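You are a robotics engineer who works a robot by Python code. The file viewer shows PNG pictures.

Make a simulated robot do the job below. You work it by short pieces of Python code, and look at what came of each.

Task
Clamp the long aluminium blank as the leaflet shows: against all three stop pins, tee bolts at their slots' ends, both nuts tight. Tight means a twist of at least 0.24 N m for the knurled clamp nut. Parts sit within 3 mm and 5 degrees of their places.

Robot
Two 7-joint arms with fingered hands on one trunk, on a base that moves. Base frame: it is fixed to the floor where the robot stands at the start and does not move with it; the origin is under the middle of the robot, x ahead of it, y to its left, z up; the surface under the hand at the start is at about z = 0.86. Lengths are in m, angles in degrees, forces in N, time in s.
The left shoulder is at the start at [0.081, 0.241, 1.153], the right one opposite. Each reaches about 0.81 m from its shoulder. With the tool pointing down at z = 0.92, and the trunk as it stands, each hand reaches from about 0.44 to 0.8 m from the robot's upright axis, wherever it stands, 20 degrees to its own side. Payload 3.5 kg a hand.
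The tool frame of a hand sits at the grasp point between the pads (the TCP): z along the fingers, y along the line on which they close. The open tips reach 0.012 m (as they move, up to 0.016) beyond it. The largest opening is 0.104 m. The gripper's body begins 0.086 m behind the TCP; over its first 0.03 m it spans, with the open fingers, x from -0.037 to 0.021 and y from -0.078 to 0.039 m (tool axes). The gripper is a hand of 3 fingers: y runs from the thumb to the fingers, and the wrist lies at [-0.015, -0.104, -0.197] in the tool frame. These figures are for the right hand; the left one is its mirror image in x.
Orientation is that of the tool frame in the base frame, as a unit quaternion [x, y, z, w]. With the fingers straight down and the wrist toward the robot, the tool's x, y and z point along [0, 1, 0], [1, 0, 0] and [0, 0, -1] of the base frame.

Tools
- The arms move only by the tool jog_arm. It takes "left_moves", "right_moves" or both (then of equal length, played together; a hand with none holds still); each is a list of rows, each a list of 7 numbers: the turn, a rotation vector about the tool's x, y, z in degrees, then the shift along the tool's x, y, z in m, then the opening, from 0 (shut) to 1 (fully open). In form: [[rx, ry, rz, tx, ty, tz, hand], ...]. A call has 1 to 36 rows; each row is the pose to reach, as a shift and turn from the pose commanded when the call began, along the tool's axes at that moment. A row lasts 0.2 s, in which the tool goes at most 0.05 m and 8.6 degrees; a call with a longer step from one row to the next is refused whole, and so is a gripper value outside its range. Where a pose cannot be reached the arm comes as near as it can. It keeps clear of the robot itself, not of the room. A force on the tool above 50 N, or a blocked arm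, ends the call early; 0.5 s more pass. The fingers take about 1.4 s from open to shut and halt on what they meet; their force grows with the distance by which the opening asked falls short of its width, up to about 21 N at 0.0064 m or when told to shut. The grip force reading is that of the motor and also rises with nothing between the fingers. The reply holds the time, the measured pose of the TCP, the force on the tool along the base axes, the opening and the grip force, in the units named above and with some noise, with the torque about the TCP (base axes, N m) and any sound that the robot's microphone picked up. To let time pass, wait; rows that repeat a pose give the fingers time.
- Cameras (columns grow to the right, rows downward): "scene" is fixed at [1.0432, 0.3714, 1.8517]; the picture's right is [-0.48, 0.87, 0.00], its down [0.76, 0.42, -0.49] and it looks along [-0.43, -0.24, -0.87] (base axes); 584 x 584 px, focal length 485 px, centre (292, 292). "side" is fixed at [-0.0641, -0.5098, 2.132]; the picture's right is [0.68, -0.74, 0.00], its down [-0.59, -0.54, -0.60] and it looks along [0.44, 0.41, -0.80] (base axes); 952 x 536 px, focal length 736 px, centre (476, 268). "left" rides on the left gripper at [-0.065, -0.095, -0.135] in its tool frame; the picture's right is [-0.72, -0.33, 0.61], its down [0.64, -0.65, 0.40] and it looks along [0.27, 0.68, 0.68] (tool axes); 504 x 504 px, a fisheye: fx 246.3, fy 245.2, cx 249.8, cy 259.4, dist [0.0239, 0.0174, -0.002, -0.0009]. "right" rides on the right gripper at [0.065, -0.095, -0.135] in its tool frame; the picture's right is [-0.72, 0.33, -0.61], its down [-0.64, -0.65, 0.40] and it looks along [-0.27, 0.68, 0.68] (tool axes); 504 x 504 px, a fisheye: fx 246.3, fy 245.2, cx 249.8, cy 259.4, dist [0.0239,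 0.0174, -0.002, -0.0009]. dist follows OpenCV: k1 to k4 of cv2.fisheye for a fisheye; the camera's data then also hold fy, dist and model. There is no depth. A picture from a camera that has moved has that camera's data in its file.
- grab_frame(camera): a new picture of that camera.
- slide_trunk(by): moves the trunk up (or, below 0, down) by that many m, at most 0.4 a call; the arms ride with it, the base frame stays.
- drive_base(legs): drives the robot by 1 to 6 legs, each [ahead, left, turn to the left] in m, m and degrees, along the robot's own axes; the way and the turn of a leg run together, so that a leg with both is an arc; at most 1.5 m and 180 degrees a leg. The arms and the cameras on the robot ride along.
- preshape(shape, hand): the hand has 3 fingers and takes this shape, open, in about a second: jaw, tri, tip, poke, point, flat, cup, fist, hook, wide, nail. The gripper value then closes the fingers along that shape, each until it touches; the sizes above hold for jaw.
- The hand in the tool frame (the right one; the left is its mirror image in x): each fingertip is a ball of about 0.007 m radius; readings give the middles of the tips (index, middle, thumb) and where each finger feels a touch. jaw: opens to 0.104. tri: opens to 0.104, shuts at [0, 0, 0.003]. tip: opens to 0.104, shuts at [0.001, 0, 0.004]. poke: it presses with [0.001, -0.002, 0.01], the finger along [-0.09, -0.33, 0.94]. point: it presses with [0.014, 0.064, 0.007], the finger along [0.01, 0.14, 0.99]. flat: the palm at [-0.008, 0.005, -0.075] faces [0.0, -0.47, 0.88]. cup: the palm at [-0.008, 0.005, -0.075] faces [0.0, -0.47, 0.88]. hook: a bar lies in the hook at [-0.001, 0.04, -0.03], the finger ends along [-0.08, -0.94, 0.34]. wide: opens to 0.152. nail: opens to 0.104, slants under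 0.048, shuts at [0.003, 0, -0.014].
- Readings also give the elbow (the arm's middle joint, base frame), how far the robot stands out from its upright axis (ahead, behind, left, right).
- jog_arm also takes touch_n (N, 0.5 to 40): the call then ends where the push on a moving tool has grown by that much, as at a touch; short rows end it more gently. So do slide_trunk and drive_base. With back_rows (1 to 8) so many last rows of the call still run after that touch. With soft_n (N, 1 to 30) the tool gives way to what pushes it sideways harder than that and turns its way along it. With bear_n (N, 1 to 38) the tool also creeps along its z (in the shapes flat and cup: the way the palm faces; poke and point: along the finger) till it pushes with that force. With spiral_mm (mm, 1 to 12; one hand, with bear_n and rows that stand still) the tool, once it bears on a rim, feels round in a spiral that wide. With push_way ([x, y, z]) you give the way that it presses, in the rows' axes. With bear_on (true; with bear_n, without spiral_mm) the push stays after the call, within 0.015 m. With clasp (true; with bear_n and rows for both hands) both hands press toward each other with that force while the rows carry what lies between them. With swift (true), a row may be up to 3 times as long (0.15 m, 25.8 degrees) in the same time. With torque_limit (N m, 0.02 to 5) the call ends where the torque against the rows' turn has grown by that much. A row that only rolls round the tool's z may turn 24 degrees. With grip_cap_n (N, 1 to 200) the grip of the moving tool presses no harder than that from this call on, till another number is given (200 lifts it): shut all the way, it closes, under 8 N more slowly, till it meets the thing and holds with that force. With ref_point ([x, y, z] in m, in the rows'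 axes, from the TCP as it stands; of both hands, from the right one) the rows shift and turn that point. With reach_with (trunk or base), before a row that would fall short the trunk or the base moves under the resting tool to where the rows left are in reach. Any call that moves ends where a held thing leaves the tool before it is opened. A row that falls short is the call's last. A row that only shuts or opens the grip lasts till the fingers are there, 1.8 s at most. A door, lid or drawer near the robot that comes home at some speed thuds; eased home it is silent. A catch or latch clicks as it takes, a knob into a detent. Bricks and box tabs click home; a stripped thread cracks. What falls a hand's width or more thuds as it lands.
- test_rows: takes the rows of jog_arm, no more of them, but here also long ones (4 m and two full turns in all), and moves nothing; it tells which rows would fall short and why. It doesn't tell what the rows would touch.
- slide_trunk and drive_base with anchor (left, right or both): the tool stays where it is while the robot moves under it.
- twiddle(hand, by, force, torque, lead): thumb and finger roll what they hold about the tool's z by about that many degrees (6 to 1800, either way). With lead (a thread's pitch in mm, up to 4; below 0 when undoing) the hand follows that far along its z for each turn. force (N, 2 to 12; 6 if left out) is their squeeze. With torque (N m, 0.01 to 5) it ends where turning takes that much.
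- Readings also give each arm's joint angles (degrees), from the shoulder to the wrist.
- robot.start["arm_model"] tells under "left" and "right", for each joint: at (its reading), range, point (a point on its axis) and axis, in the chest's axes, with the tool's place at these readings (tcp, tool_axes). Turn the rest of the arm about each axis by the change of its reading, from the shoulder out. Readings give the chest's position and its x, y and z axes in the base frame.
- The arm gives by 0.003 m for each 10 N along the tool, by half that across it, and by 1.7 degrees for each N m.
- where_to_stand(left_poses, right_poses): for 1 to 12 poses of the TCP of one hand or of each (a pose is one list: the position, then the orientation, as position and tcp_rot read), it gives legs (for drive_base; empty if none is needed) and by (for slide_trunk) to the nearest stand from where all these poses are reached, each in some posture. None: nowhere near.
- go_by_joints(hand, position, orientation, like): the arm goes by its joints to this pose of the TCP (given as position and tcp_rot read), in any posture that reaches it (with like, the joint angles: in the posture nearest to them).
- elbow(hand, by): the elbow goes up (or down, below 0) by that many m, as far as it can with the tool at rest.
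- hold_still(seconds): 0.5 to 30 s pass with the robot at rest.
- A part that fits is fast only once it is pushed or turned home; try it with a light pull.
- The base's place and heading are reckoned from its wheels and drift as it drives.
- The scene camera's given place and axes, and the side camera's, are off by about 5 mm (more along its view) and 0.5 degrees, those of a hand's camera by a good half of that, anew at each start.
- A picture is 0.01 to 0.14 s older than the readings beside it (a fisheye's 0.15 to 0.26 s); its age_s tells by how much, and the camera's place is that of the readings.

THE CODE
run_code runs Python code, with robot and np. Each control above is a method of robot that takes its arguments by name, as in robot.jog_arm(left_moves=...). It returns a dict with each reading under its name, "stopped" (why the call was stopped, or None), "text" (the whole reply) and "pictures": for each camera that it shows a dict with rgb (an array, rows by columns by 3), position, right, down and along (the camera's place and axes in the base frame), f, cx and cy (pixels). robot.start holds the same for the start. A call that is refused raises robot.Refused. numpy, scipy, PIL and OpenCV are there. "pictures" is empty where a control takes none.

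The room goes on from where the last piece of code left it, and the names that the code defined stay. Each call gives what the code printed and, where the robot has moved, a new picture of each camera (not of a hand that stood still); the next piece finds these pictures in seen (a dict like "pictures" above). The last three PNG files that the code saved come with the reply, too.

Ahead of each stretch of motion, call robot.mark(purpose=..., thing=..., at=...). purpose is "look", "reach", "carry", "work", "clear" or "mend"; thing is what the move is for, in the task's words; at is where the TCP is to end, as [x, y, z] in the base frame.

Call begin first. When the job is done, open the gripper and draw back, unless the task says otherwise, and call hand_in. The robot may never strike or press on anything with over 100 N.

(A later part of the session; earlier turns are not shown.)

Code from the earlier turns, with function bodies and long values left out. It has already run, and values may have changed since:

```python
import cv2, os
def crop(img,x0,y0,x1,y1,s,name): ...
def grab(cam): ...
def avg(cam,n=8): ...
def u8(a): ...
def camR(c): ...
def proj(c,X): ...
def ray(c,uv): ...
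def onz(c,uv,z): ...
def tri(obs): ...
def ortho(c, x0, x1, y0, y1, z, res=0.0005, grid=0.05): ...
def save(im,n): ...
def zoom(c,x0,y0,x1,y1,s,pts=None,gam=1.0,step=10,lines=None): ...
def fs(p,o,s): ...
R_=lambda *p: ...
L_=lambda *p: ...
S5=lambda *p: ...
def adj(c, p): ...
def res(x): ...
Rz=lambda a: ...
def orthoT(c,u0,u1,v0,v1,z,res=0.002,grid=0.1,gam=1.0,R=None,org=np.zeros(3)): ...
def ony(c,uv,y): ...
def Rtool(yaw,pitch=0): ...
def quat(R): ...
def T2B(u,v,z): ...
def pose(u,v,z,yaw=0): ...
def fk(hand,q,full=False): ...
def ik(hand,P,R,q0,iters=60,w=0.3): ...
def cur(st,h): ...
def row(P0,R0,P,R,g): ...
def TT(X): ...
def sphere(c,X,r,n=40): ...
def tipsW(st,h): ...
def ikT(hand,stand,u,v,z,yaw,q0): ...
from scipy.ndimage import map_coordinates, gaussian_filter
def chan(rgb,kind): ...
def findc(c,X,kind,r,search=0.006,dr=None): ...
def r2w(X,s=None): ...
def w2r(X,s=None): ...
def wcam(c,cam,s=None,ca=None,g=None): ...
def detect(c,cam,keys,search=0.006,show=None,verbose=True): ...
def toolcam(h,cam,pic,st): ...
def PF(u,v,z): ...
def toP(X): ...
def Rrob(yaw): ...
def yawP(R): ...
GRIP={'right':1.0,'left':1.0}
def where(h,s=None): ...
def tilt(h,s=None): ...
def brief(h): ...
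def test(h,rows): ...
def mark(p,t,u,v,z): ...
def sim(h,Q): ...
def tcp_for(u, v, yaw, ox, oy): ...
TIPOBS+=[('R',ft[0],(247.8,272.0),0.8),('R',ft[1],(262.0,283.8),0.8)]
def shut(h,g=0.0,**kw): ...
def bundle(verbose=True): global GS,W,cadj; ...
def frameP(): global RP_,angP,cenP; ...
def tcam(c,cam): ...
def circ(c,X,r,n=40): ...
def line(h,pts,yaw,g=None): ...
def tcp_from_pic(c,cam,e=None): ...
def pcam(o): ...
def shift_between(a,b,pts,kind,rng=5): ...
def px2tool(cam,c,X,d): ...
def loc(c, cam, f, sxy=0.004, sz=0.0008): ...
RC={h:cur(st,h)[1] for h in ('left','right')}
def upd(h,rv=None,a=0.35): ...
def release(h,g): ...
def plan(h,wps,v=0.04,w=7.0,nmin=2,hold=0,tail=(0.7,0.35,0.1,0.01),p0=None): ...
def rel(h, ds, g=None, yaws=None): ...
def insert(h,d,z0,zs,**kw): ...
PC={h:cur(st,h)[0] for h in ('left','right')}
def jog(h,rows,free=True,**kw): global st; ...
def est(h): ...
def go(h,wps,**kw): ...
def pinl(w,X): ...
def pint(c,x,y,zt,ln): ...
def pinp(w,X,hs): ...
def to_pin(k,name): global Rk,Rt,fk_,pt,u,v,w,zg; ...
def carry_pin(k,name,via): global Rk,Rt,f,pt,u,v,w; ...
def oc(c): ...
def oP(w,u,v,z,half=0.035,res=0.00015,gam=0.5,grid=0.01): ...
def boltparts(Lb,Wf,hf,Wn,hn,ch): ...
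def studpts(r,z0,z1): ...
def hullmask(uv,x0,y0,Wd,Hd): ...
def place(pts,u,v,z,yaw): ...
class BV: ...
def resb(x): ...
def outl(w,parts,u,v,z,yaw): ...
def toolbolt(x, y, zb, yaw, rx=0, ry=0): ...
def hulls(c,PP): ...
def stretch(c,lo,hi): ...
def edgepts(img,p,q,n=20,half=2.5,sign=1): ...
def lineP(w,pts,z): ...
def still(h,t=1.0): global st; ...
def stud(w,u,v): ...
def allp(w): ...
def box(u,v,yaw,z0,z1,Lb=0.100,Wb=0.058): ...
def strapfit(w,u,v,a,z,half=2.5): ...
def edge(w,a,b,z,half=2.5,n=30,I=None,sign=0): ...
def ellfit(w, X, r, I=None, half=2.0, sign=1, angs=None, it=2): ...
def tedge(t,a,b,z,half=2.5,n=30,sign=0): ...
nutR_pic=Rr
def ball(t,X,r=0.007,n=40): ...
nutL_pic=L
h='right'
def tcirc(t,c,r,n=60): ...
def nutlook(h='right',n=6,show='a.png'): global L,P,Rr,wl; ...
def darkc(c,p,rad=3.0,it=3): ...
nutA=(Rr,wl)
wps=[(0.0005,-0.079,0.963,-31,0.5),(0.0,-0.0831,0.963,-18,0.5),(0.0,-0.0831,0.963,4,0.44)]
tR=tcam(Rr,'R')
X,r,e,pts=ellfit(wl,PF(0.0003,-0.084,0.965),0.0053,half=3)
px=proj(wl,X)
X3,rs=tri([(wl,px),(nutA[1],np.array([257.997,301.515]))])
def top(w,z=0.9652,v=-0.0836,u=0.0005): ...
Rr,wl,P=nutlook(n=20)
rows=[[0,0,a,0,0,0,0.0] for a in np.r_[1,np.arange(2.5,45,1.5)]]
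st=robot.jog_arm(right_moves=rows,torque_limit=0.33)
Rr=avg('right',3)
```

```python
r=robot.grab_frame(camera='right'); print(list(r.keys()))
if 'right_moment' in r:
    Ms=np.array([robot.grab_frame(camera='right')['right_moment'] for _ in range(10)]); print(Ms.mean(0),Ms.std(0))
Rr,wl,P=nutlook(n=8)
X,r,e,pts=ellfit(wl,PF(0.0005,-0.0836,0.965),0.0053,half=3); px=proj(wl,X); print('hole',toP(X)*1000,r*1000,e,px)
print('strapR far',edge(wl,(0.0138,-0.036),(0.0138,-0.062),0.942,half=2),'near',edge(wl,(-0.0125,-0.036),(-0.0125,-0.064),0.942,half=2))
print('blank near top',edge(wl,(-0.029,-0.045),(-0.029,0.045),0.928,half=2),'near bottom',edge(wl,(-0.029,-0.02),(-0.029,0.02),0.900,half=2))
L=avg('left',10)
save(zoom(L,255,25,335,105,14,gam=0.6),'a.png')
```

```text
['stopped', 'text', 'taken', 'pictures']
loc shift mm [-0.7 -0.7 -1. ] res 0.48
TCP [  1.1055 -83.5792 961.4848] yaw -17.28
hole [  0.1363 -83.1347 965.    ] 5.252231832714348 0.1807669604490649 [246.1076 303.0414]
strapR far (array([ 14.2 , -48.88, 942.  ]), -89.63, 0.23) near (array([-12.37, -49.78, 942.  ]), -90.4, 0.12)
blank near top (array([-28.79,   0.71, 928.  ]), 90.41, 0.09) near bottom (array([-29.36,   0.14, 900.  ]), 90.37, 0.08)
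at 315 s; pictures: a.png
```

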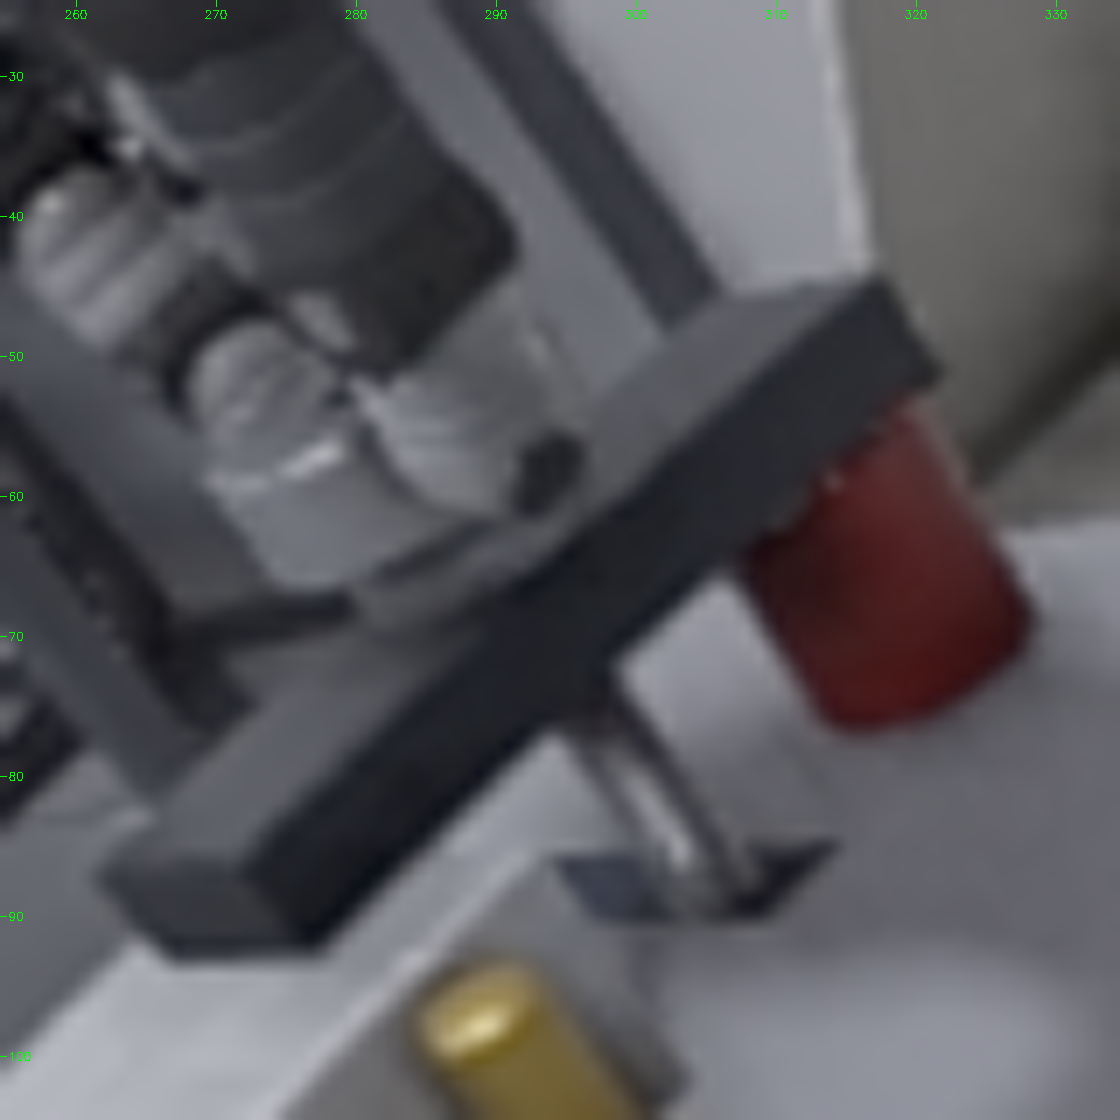

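```python
mark('clear','knurled clamp nut (right)',-0.2,-0.17,1.02)
release(h,0.47)
p=est(h); y=yawP(RC[h])
wps=[(p[0],p[1],0.985,y,0.47),(-0.035,-0.095,1.005,y+2,0.5),(-0.2,-0.17,1.02,-5,0.55)]
go(h,wps,v=0.04,tail=(0.7,0.45,0.25,0.1,0.01),hold=0)
h='left'
mark('reach','knurled clamp nut (left)',-0.1974,0.1661,0.880)
st=robot.preshape(shape='tip',hand='left'); GRIP[h]=1.0; brief(h); print(st['left_fingertips'],st['left_shape'])
L=avg('left',6); wL=wcam(L,'L'); tL=tcam(L,'L')
X,r,e,pts=ellfit(wL,PF(-0.1995,0.167,0.882),0.0052,half=3); print('hole',toP(X)*1000,r*1000,e); px=proj(wL,X)
zt=np.mean([where(h)[0][2],est(h)[2]]); print('zt',zt,'hole tool',onz(tL,px,zt-0.882)*1000)
save(np.hstack([zoom(L,190,220,350,400,6,gam=0.7,lines=[circ(wL,X+[0,0,-dz],0.0178) for dz in (0,0.012)]+[ball(tL,x) for x in st['left_fingertips']]),zoom(L,255,25,335,115,12,gam=0.6)]),'a.png')
```

```text
t 315.9 right at [  1.6 -82.4 962.4] yaw -17.7 tilt [-0.    0.16] F [-0.2  0.7  0.5] M [0.01, -0.02, -0.03] w 0.0489 gf 0.2 stop None q [91.0, 17.0, -72.1, 69.3, 42.7, -85.6, 65.5] elb [-0.304 -0.257  1.109]
   > left_mean force: [-0.21, -0.15, 0.04]
   > right_mean force: [0.4, -0.42, 0.12]
   > right joints allow a turn about the tool's z of: [50.0, -90.0]
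   est [  1.8 -82.5 962.4] -17.4
11 rows: every row is in reach
t 318.3 right at [-201.9 -168.5 1020.5] yaw -5.5 tilt [-0.11  0.23] F [-0.6  0.3 -0.7] M [-0.03, 0.0, -0.03] w 0.0555 gf 0.1 stop None q [88.0, 53.1, -61.0, 129.9, 60.0, -100.7, 71.9] elb [-0.396 -0.422  1.125]
   > right joints allow a turn about the tool's z of: [130.0, -230.0]
   est [-201.  -169.2 1020.3] -5.2
t 319.2 left at [-197.1  164.8  916.1] yaw -11.7 tilt [ 0.33 -0.14] F [-0.4  0.3  0.2] M [0.04, 0.01, -0.01] w 0.1012 gf 0.1 stop None q [106.0, 42.5, -105.0, 126.5, 49.4, -70.0, 82.4] elb [-0.356  0.47   1.167]
[[0.0006, 0.0566, 0.0026], [0.0094, -0.0027, -0.0451], [-0.0004, -0.059, 0.0021]] tip
hole [-199.6299  167.3133  882.    ] 5.45572497737096 0.11684465919368411
zt 0.9158081794866236 hole tool [ 1.7838 -0.5901 33.8082]
at 319 s; pictures: scene, right, left, side, a.png
```

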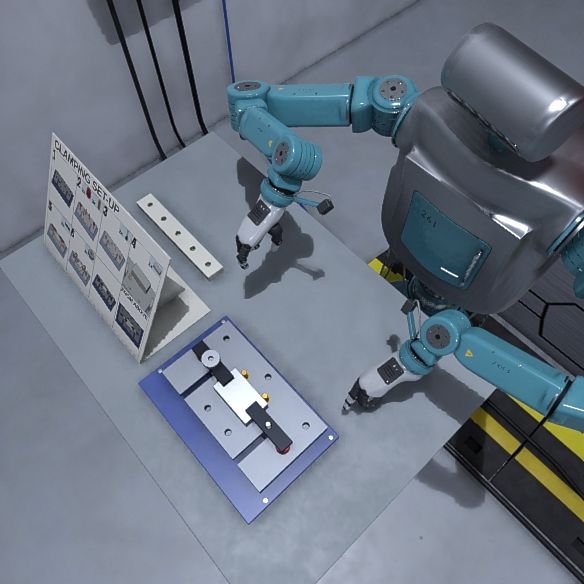

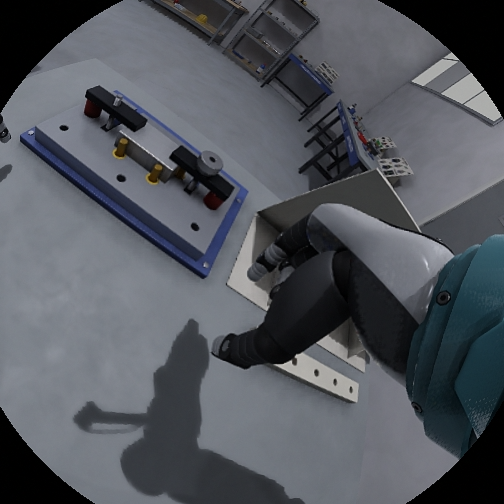

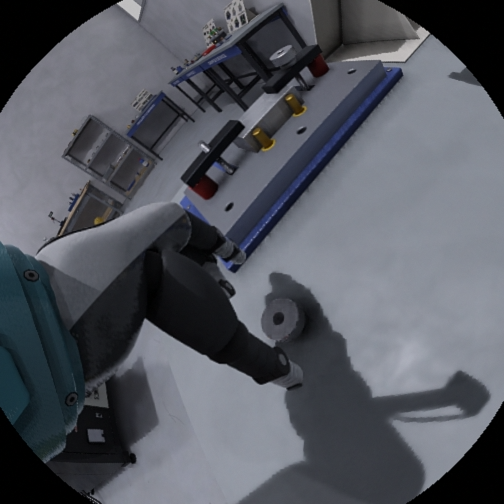

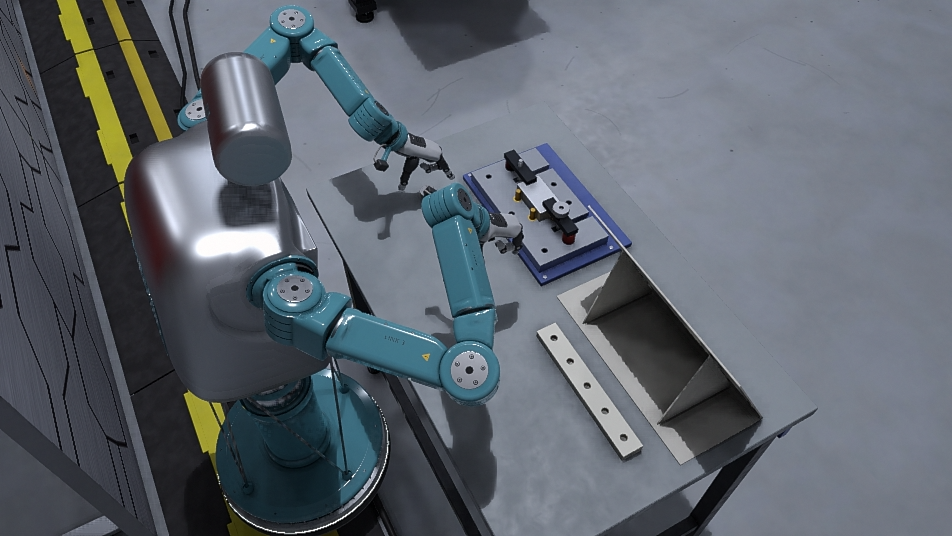

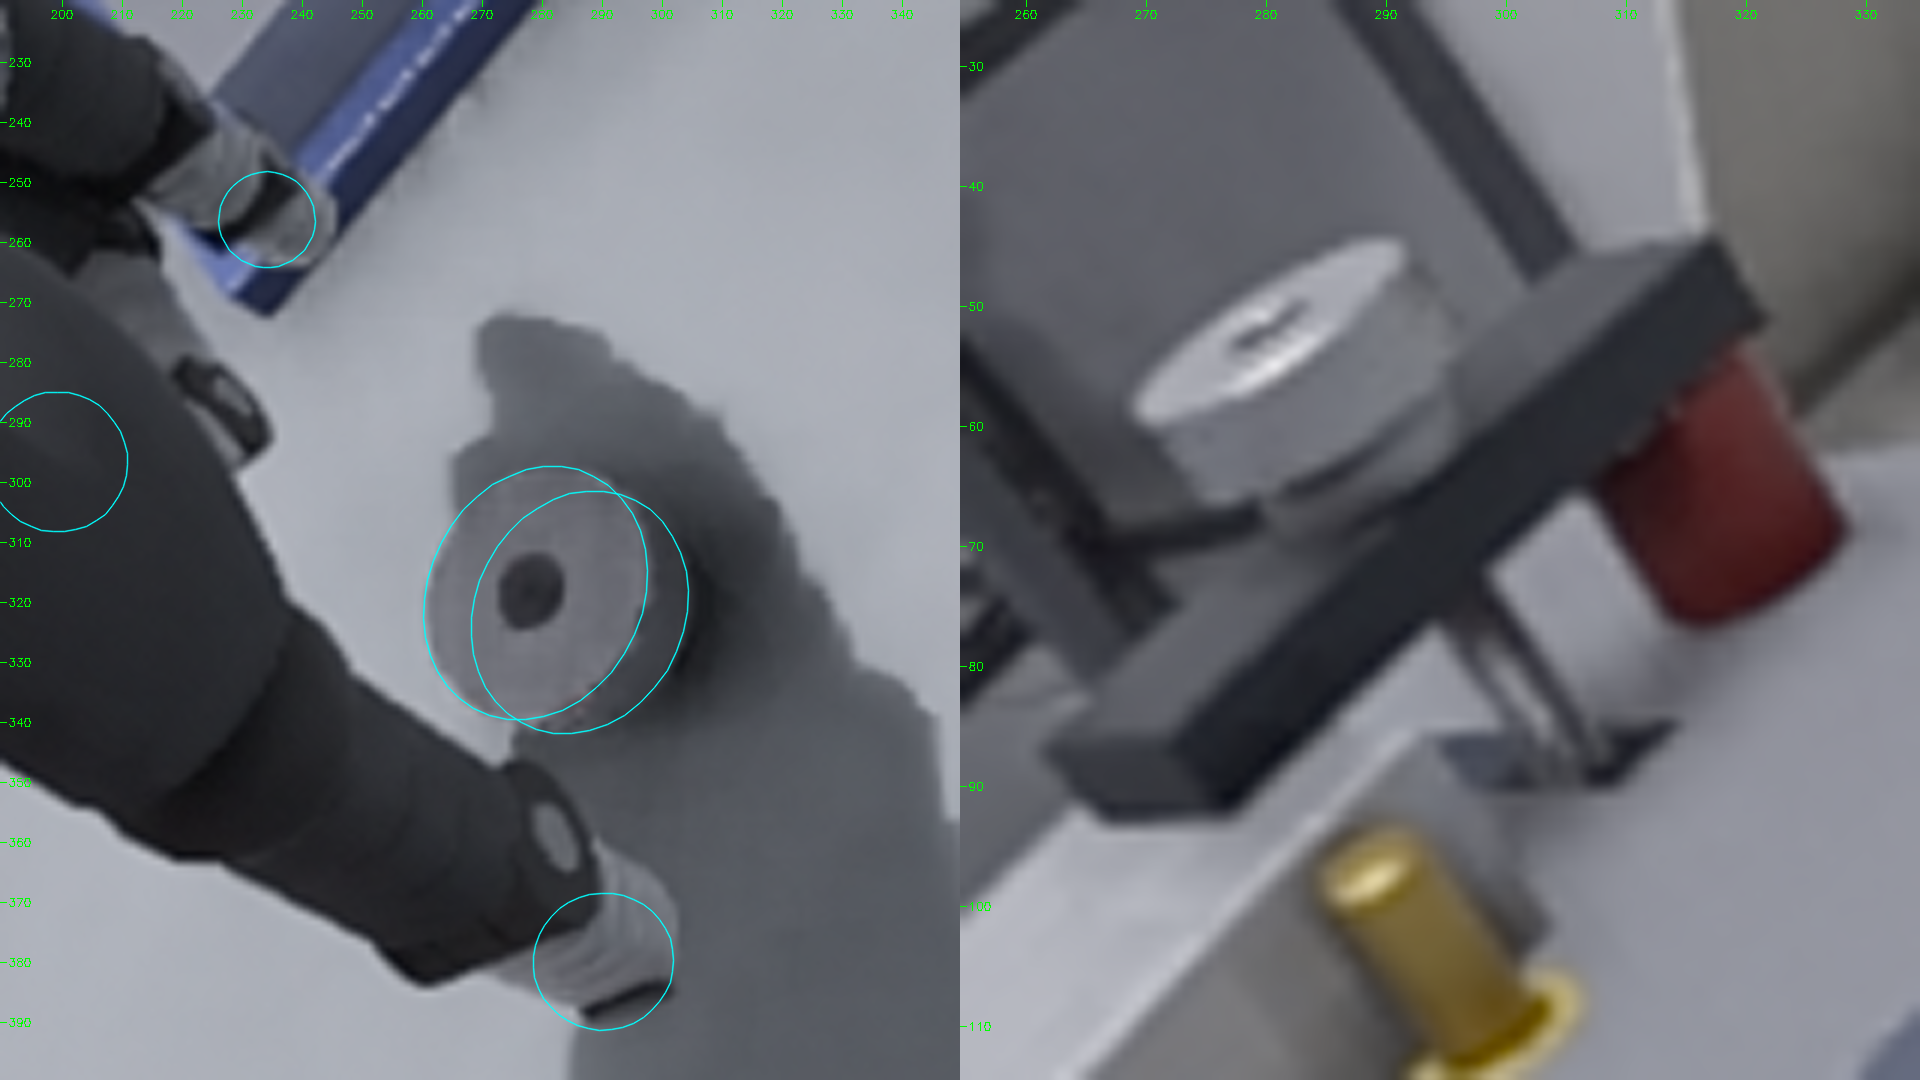

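```python
def tortho(c,cam,z=0.0035,x0=-0.03,x1=0.03,y0=-0.06,y1=0.06,res=0.00015):
    t=tcam(c,cam); xs=np.arange(x0,x1,res); ys=np.arange(y1,y0,-res); Xg,Yg=np.meshgrid(xs,ys); s=1 if cam=='R' else -1
    uv=proj(t,np.stack([s*Xg,Yg,0*Xg+z],-1)); I=c['rgb'].mean(-1)
    return map_coordinates(I,[uv[...,1],uv[...,0]],order=3,mode='nearest')
A=tortho(nutR_pic,'R'); B=tortho(nutL_pic,'L')
def nrm(a): return np.clip((a/np.percentile(a,90))**0.7*220,0,255).astype(np.uint8)
save(np.hstack([np.dstack([nrm(A)]*3),np.dstack([nrm(B)]*3),np.dstack([nrm(A),nrm(B),nrm(B)])]),'a.png')
print(TIPOBS)
```

```text
code117:7: RuntimeWarning: invalid value encountered in power
  def nrm(a): return np.clip((a/np.percentile(a,90))**0.7*220,0,255).astype(np.uint8)
code117:7: RuntimeWarning: invalid value encountered in cast
  def nrm(a): return np.clip((a/np.percentile(a,90))**0.7*220,0,255).astype(np.uint8)
[('R', array([0.0059, 0.0581, 0.0032]), (258.6, 249.6), 0.7), ('R', array([-0.0109,  0.0588,  0.0044]), (271.0, 262.0), 0.7), ('L', array([-0.0066,  0.0585,  0.0033]), (239.3, 249.6), 0.7), ('L', array([0.011 , 0.0595, 0.0041]), (226.0, 261.8), 0.7), ('R', array([0.0062, 0.0306, 0.0039]), (247.8, 272.0), 0.8), ('R', array([-0.0106,  0.0307,  0.0043]), (262.0, 283.8), 0.8)]
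at 319 s; pictures: a.png
```

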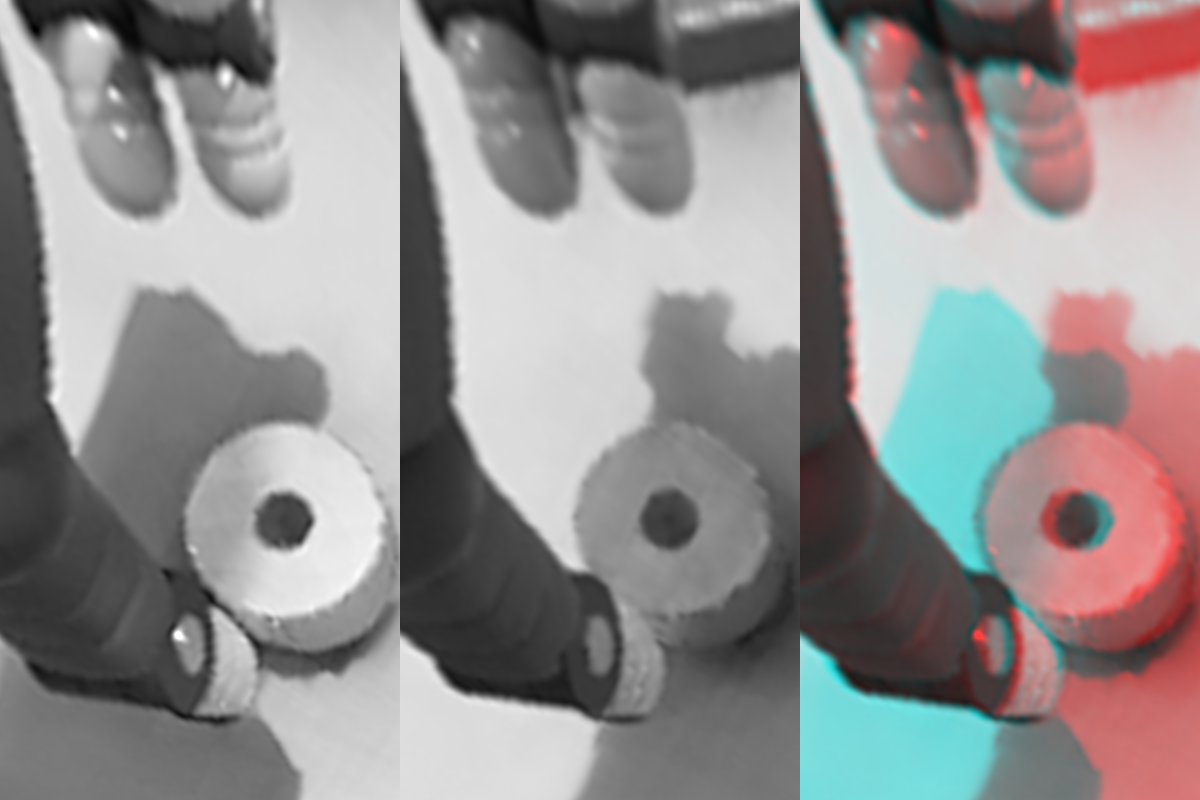

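```python
d=Rtool(-11.8)@np.array([0.0024,-0.0006,0]); z0=0.9158
zs=[0.911,0.903,0.895,0.888,0.883,0.8808,0.880,0.880]; fr=[0.4,0.8]+[1]*6
jog(h,rel(h,[(d[0]*a,d[1]*a,z-z0) for a,z in zip(fr,zs)],g=[0.85,0.7,0.58,0.5,0.47,0.46,0.46,0.46]))
print(st['left_fingertips'])
L=avg('left',6); wL=wcam(L,'L'); tL=tcam(L,'L')
X,r,e,pts=ellfit(wL,PF(-0.1985,0.167,0.882),0.0052,half=3); px=proj(wL,X); print('hole',toP(X)*1000,r*1000,e,px,onz(tL,px,-0.002)*1000)
save(zoom(L,190,240,310,360,9,gam=0.7,lines=[circ(wL,X+[0,0,-dz],0.0176) for dz in (0,0.012)]+[ball(tL,x) for x in st['left_fingertips']]),'a.png')
```

```text
t 321.2 left at [-196.6  168.   879.5] yaw -11.7 tilt [ 0.33 -0.14] F [0.2 0.1 0.5] M [0.02, 0.0, 0.0] w 0.0476 gf 0.0 stop None q [101.0, 42.3, -106.9, 125.1, 42.9, -68.3, 83.9] elb [-0.352  0.47   1.148]
   > left joints allow a turn about the tool's z of: [40.0, -110.0]
   est [-197.1  168.   879.6] -11.8
[[-0.0006, 0.031, 0.0047], [0.0089, -0.0036, -0.0462], [-0.0002, -0.0314, 0.003]]
hole [-199.1581  166.6875  882.    ] 5.3331571422515225 0.2337781837739498 [254.0737 304.3851] [-0.9139 -0.6673 -2.    ]
at 321 s; pictures: scene, left, side, a.png
```

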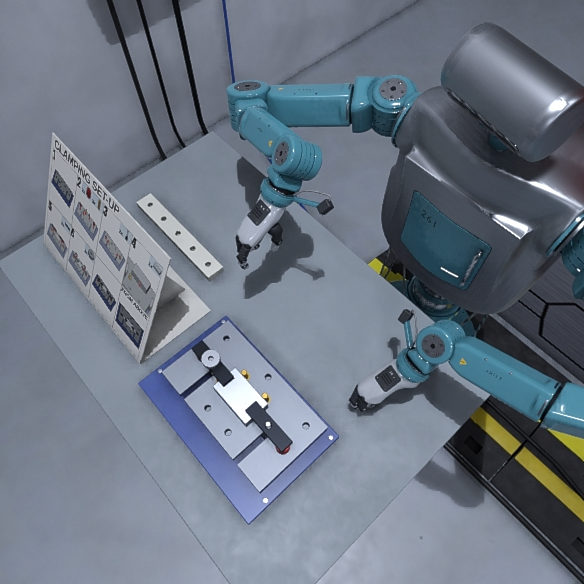

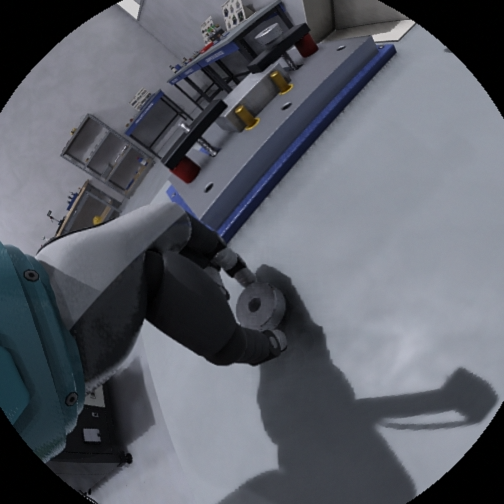

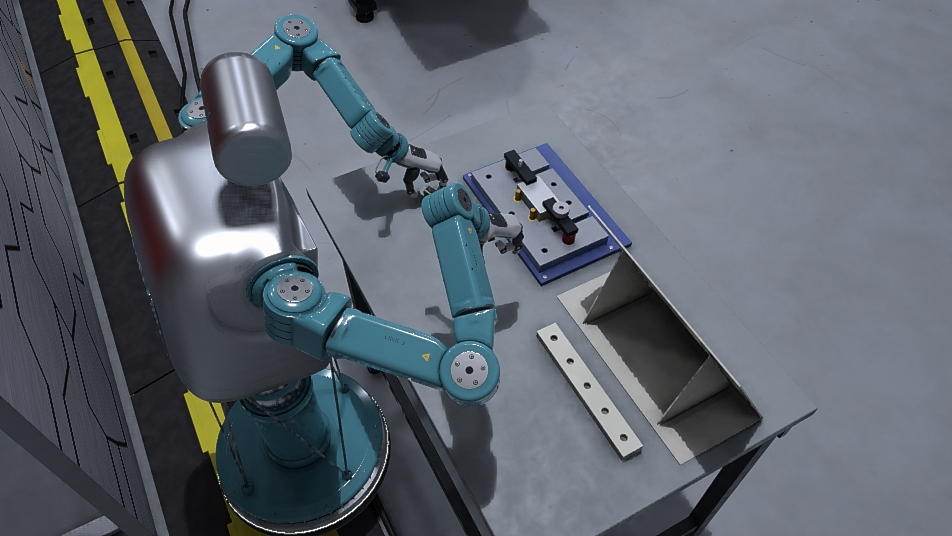

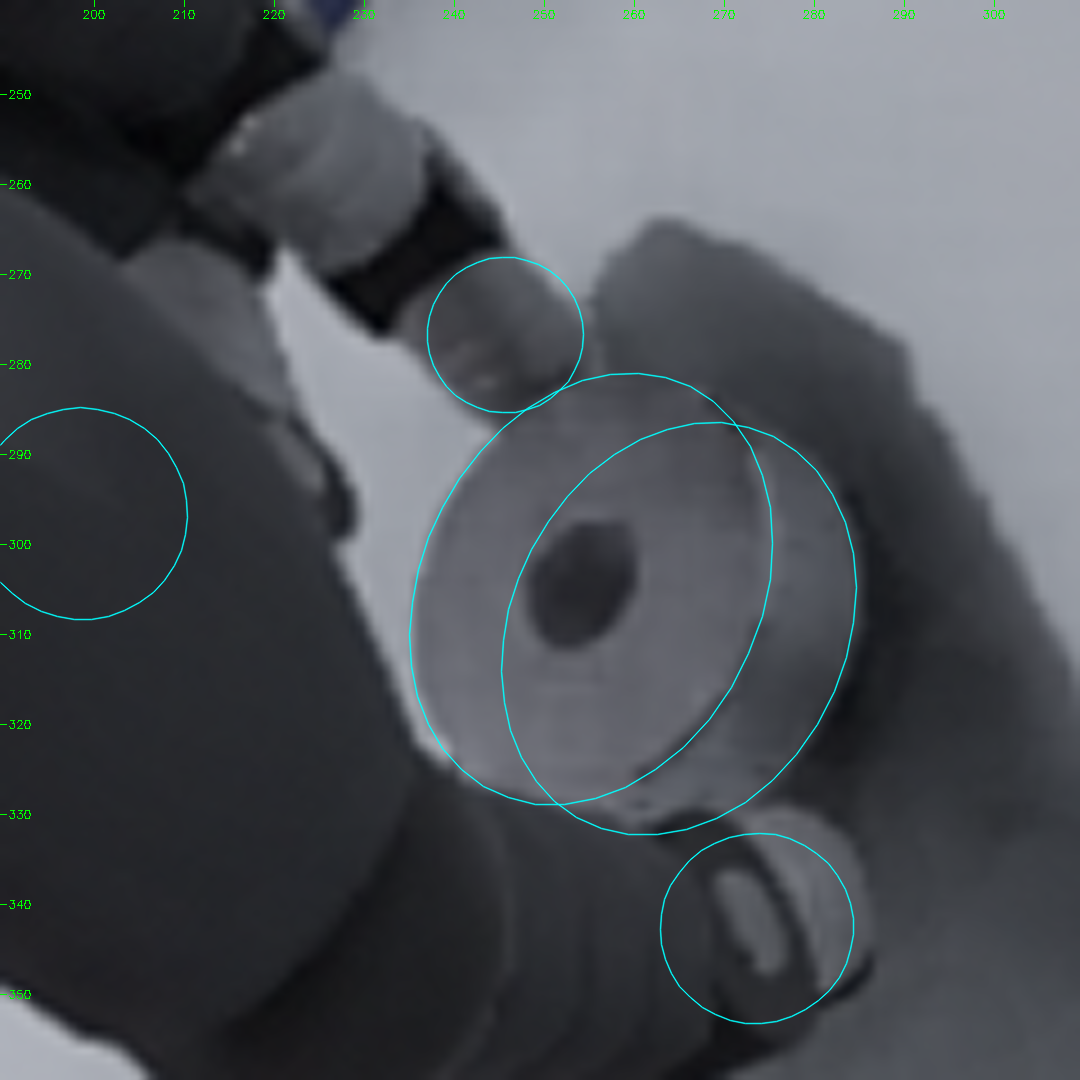

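```python
jog(h,[[0,0,0,0,0,0,0.0]],grip_cap_n=9)
print(st['left_fingertips'])
L=avg('left',5); nutL_grip=L; wL=wcam(L,'L')
X,r,e,pts=ellfit(wL,PF(-0.1985,0.167,0.882),0.0052,half=3); px=proj(wL,X); print('hole',px,onz(tL,px,-0.002)*1000); pxg=px
assert 0.029<st['left_grip_width']<0.037 and len(st.get('left_touch',[]))>=2 and np.linalg.norm(px-[254.1,304.4])<3
p=est(h)
wps=[(p[0],p[1],0.897,-11.8,0),(-0.182,0.162,0.94,-10.5,0),(-0.115,0.13,0.982,-6,0),(-0.035,0.094,0.991,-1.2,0),(0.0008,0.0845,0.9835,0,0)]
mark('carry','knurled clamp nut (left)',0,0.084,0.968)
go(h,wps,v=0.034,tail=(0.7,0.45,0.25,0.1,0.01),hold=2)
L,wl,P=nutlook('left',8)
X,r,e,pts=ellfit(wl,PF(P[0],P[1],P[2]+0.002),0.0053,half=3); px=proj(wl,X); print('hole',toP(X)*1000,r*1000,e,px,onz(tL,px,-0.002)*1000)
c1=onz(tL,px,-0.002); c0=onz(tL,pxg,-0.002)
l1=[tcirc(tL,c1+[0,0,dz],0.0177) for dz in (0,0.012)]+[tcirc(tL,c1,0.0053)]+[circ(wl,PF(0,0.084,z),0.005) for z in (0.9,0.942)]
l0=[tcirc(tL,c0+[0,0,dz],0.0177) for dz in (0,0.012)]+[tcirc(tL,c0,0.0053)]
save(np.hstack([zoom(L,222,265,322,350,10,gam=0.7,lines=l1),zoom(nutL_grip,222,265,322,350,10,gam=0.7,lines=l0)]),'a.png')
```

```text
t 322.6 left at [-196.2  168.   879.6] yaw -11.7 tilt [ 0.33 -0.14] F [0.  0.  0.8] M [0.01, -0.01, -0.03] w 0.0299 gf 9.1 stop None q [101.0, 42.4, -106.8, 125.1, 42.9, -68.3, 83.9] elb [-0.352  0.47   1.148]
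   > left_mean force: [0.07, -0.14, -0.15]
   > left_touch: [[0.0001, 0.0159, 0.0042], -, [-0.0005, -0.0187, 0.0028]]
   > right_mean force: [0.01, -0.24, 0.11]
   > left joints allow a turn about the tool's z of: [40.0, -110.0]
   est [-196.9  168.   879.6] -11.8
[[0.0005, 0.021, 0.0042], [0.0092, -0.0039, -0.0504], [-0.0001, -0.0243, 0.0025]]
hole [254.2293 304.3256] [-1.0445 -0.7108 -2.    ]
15 rows: every row is in reach
t 325.7 left at [  0.9  84.6 982.6] yaw 0.1 tilt [0.29 0.21] F [-0.1  0.9 -1.5] M [0.01, 0.0, 0.01] w 0.0278 gf 8.8 stop None q [107.0, 8.5, -97.0, 61.7, 67.5, -66.8, 59.6] elb [-0.298  0.301  1.188]
   > left_mean force: [-0.26, 0.13, -0.95]
   > left_touch: [[-0.0003, 0.0159, 0.0038], -, [-0.0002, -0.0194, 0.003]]
   > right_mean force: [-0.17, 0.07, 0.03]
   > left joints allow a turn about the tool's z of: [60.0, -40.0]
   est [  0.9  84.6 983. ] 0.0
loc shift mm [-0.2  0.1  0.2] res 0.66
TCP [  0.5065  84.3726 982.8614] yaw 0.03
hole [ -1.9285  83.7551 984.8614] 5.308053603083991 0.16470062995644186 [254.5975 306.5464] [-0.6118 -2.4275 -2.    ]
at 326 s; pictures: scene, left, side, a.png
```

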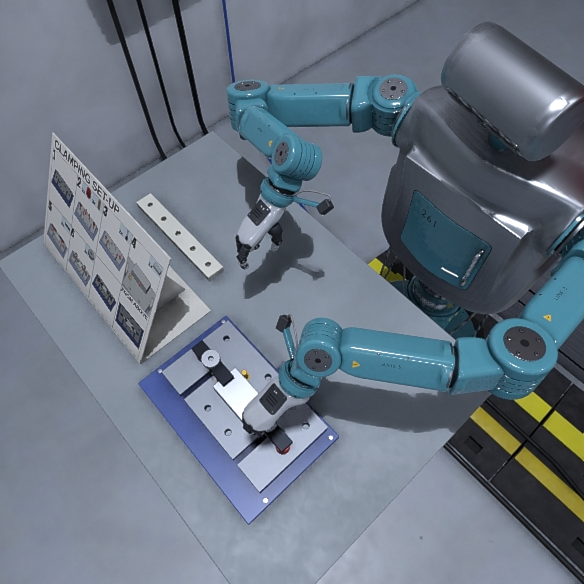

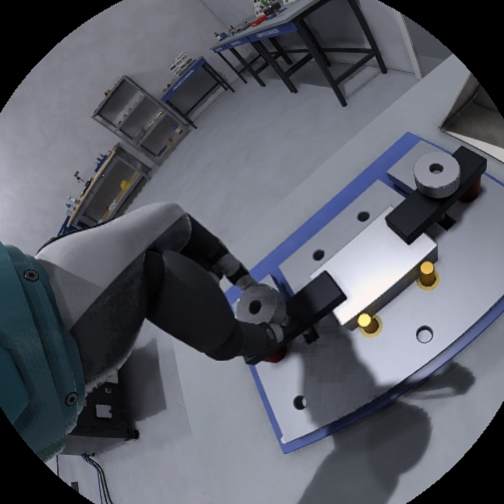

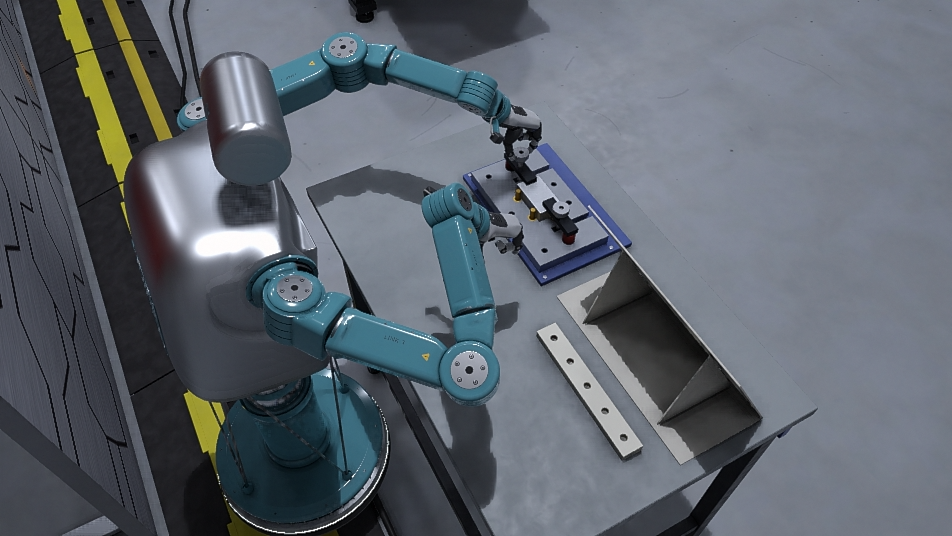

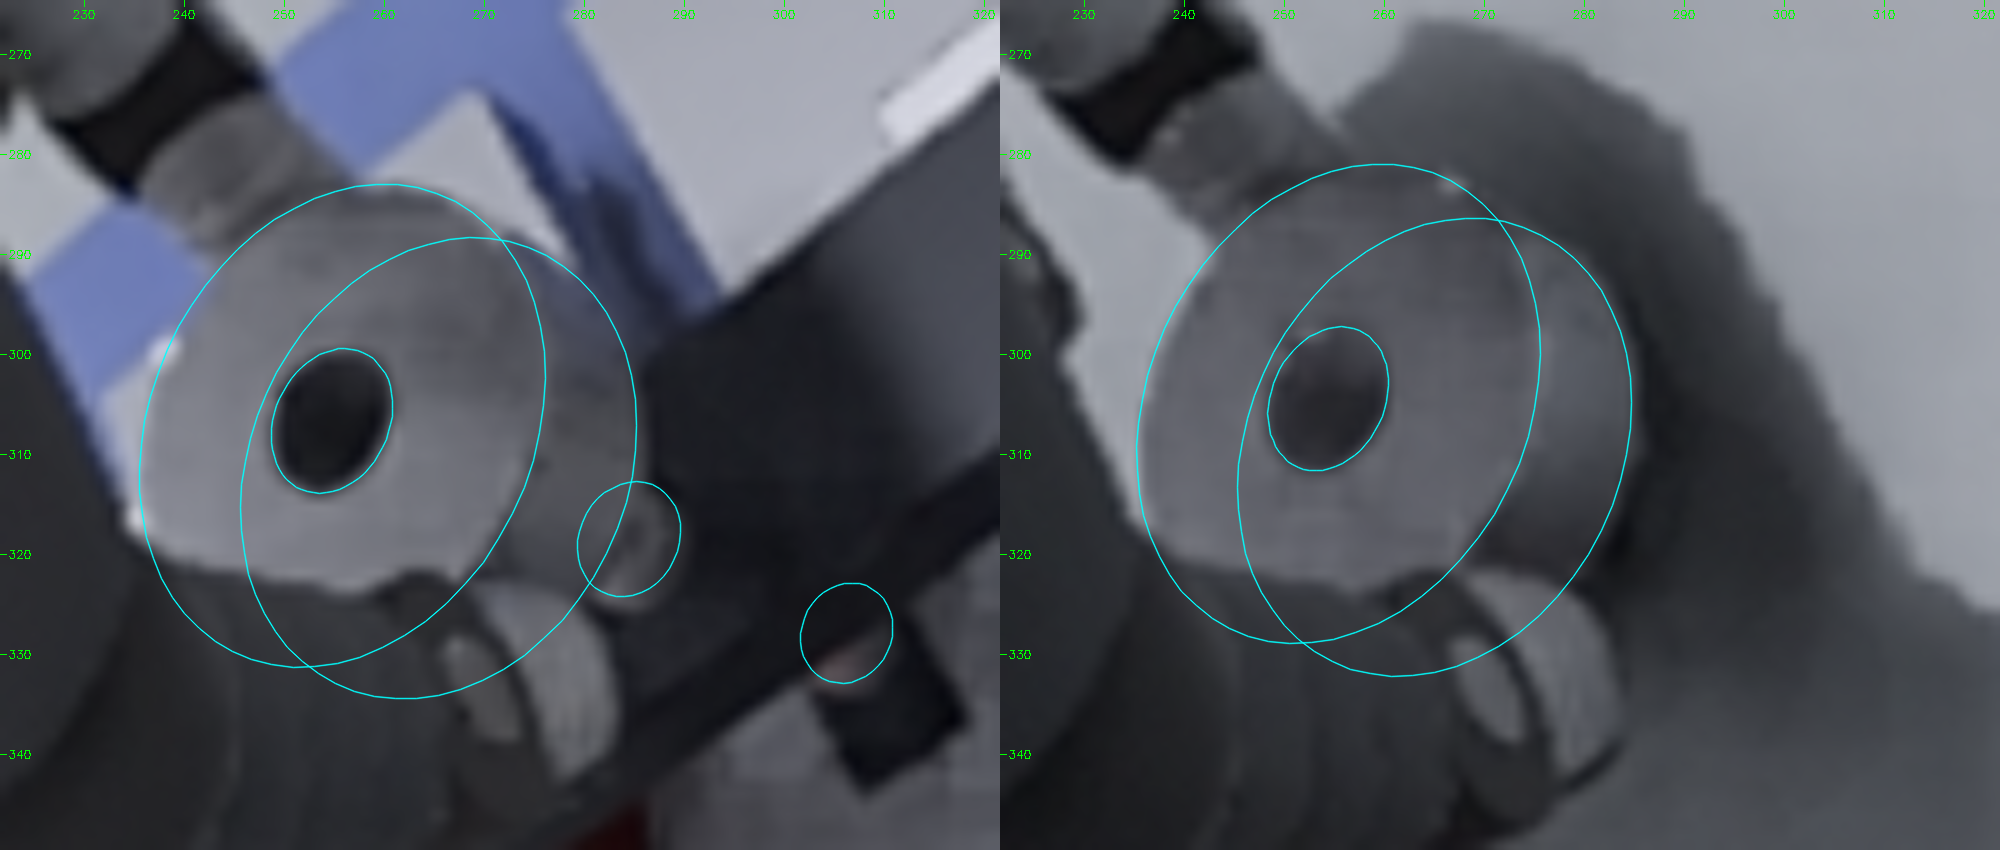

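```python
Rr=avg('right',14); fR=detect(Rr,'R',['h1','h2','h3','yB','yC','scr1'],0.005,None)
PR,RmR,wr=loc(Rr,'R',{k:fR[k] for k in ['h1','h2','h3','yB','yC']},sz=0.0015)
c=proj(wr,PF(0,0.084,0.965)); x0,y0=int(c[0])-25,int(c[1])-30
Xn=toP(X)
ln=[circ(wr,PF(Xn[0],Xn[1],Xn[2]-dz),rr) for dz,rr in ((0,0.0177),(0.012,0.0177),(0,0.0053))]+[circ(wr,PF(0,0.084,z),0.005) for z in (0.9,0.942,0.957)]
D=avg('side',20); wD=wcam(D,'D'); c=proj(wD,PF(0,0.084,0.965)); x1,y1=int(c[0])-25,int(c[1])-30
lD=[circ(wD,PF(Xn[0],Xn[1],Xn[2]-dz),rr) for dz,rr in ((0,0.0177),(0.012,0.0177),(0,0.0053))]+[circ(wD,PF(0,0.084,z),0.005) for z in (0.942,0.957)]
save(np.hstack([zoom(Rr,x0,y0,x0+50,y0+60,18,gam=0.7,lines=ln),zoom(Rr,x0,y0,x0+50,y0+60,18,gam=0.7)]),'a.png')
save(np.hstack([zoom(D,x1,y1,x1+50,y1+60,18,gam=0.8,lines=lD),zoom(D,x1,y1,x1+50,y1+60,18,gam=0.8)]),'b.png')
pD=darkc(D,proj(wD,X),2.5); print(pD,proj(wD,X)); X3,rs=tri([(wl,px),(wD,pD)]); print(toP(X3)*1000,rs)
pDR=darkc(D,proj(wD,PF(0.0005,-0.0836,0.9652)),2.5); print('ref right nut',pDR,proj(wD,PF(0.0005,-0.0836,0.9652)))
```

```text
h1 [-0.4997 -1.6463] 5.6 [194.6 226.5]
h2 [-0.2616 -1.8826] 6.1 [120.9 177.8]
h3 [ 0.0208 -1.3123] 6.3 [ 63.5 127.4]
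yB [-1.2754 -1.3805] 3.4 [152.  178.4]
yC [-1.0527 -1.7275] 3.4 [118.8 153.4]
scr1 [-1.1161 -1.6961] 4.2 [205.7 264.6]
loc shift mm [0.4 1.6 0.2] res 0.36
[520.7076 151.7283] [520.5589 151.6279]
[ -1.166   84.2839 983.7759] [array([0.02, 0.01]), array([ 0.  , -0.01])]
ref right nut [560.9961 206.8579] [560.8774 207.1218]
at 326 s; pictures: a.png, b.png
```

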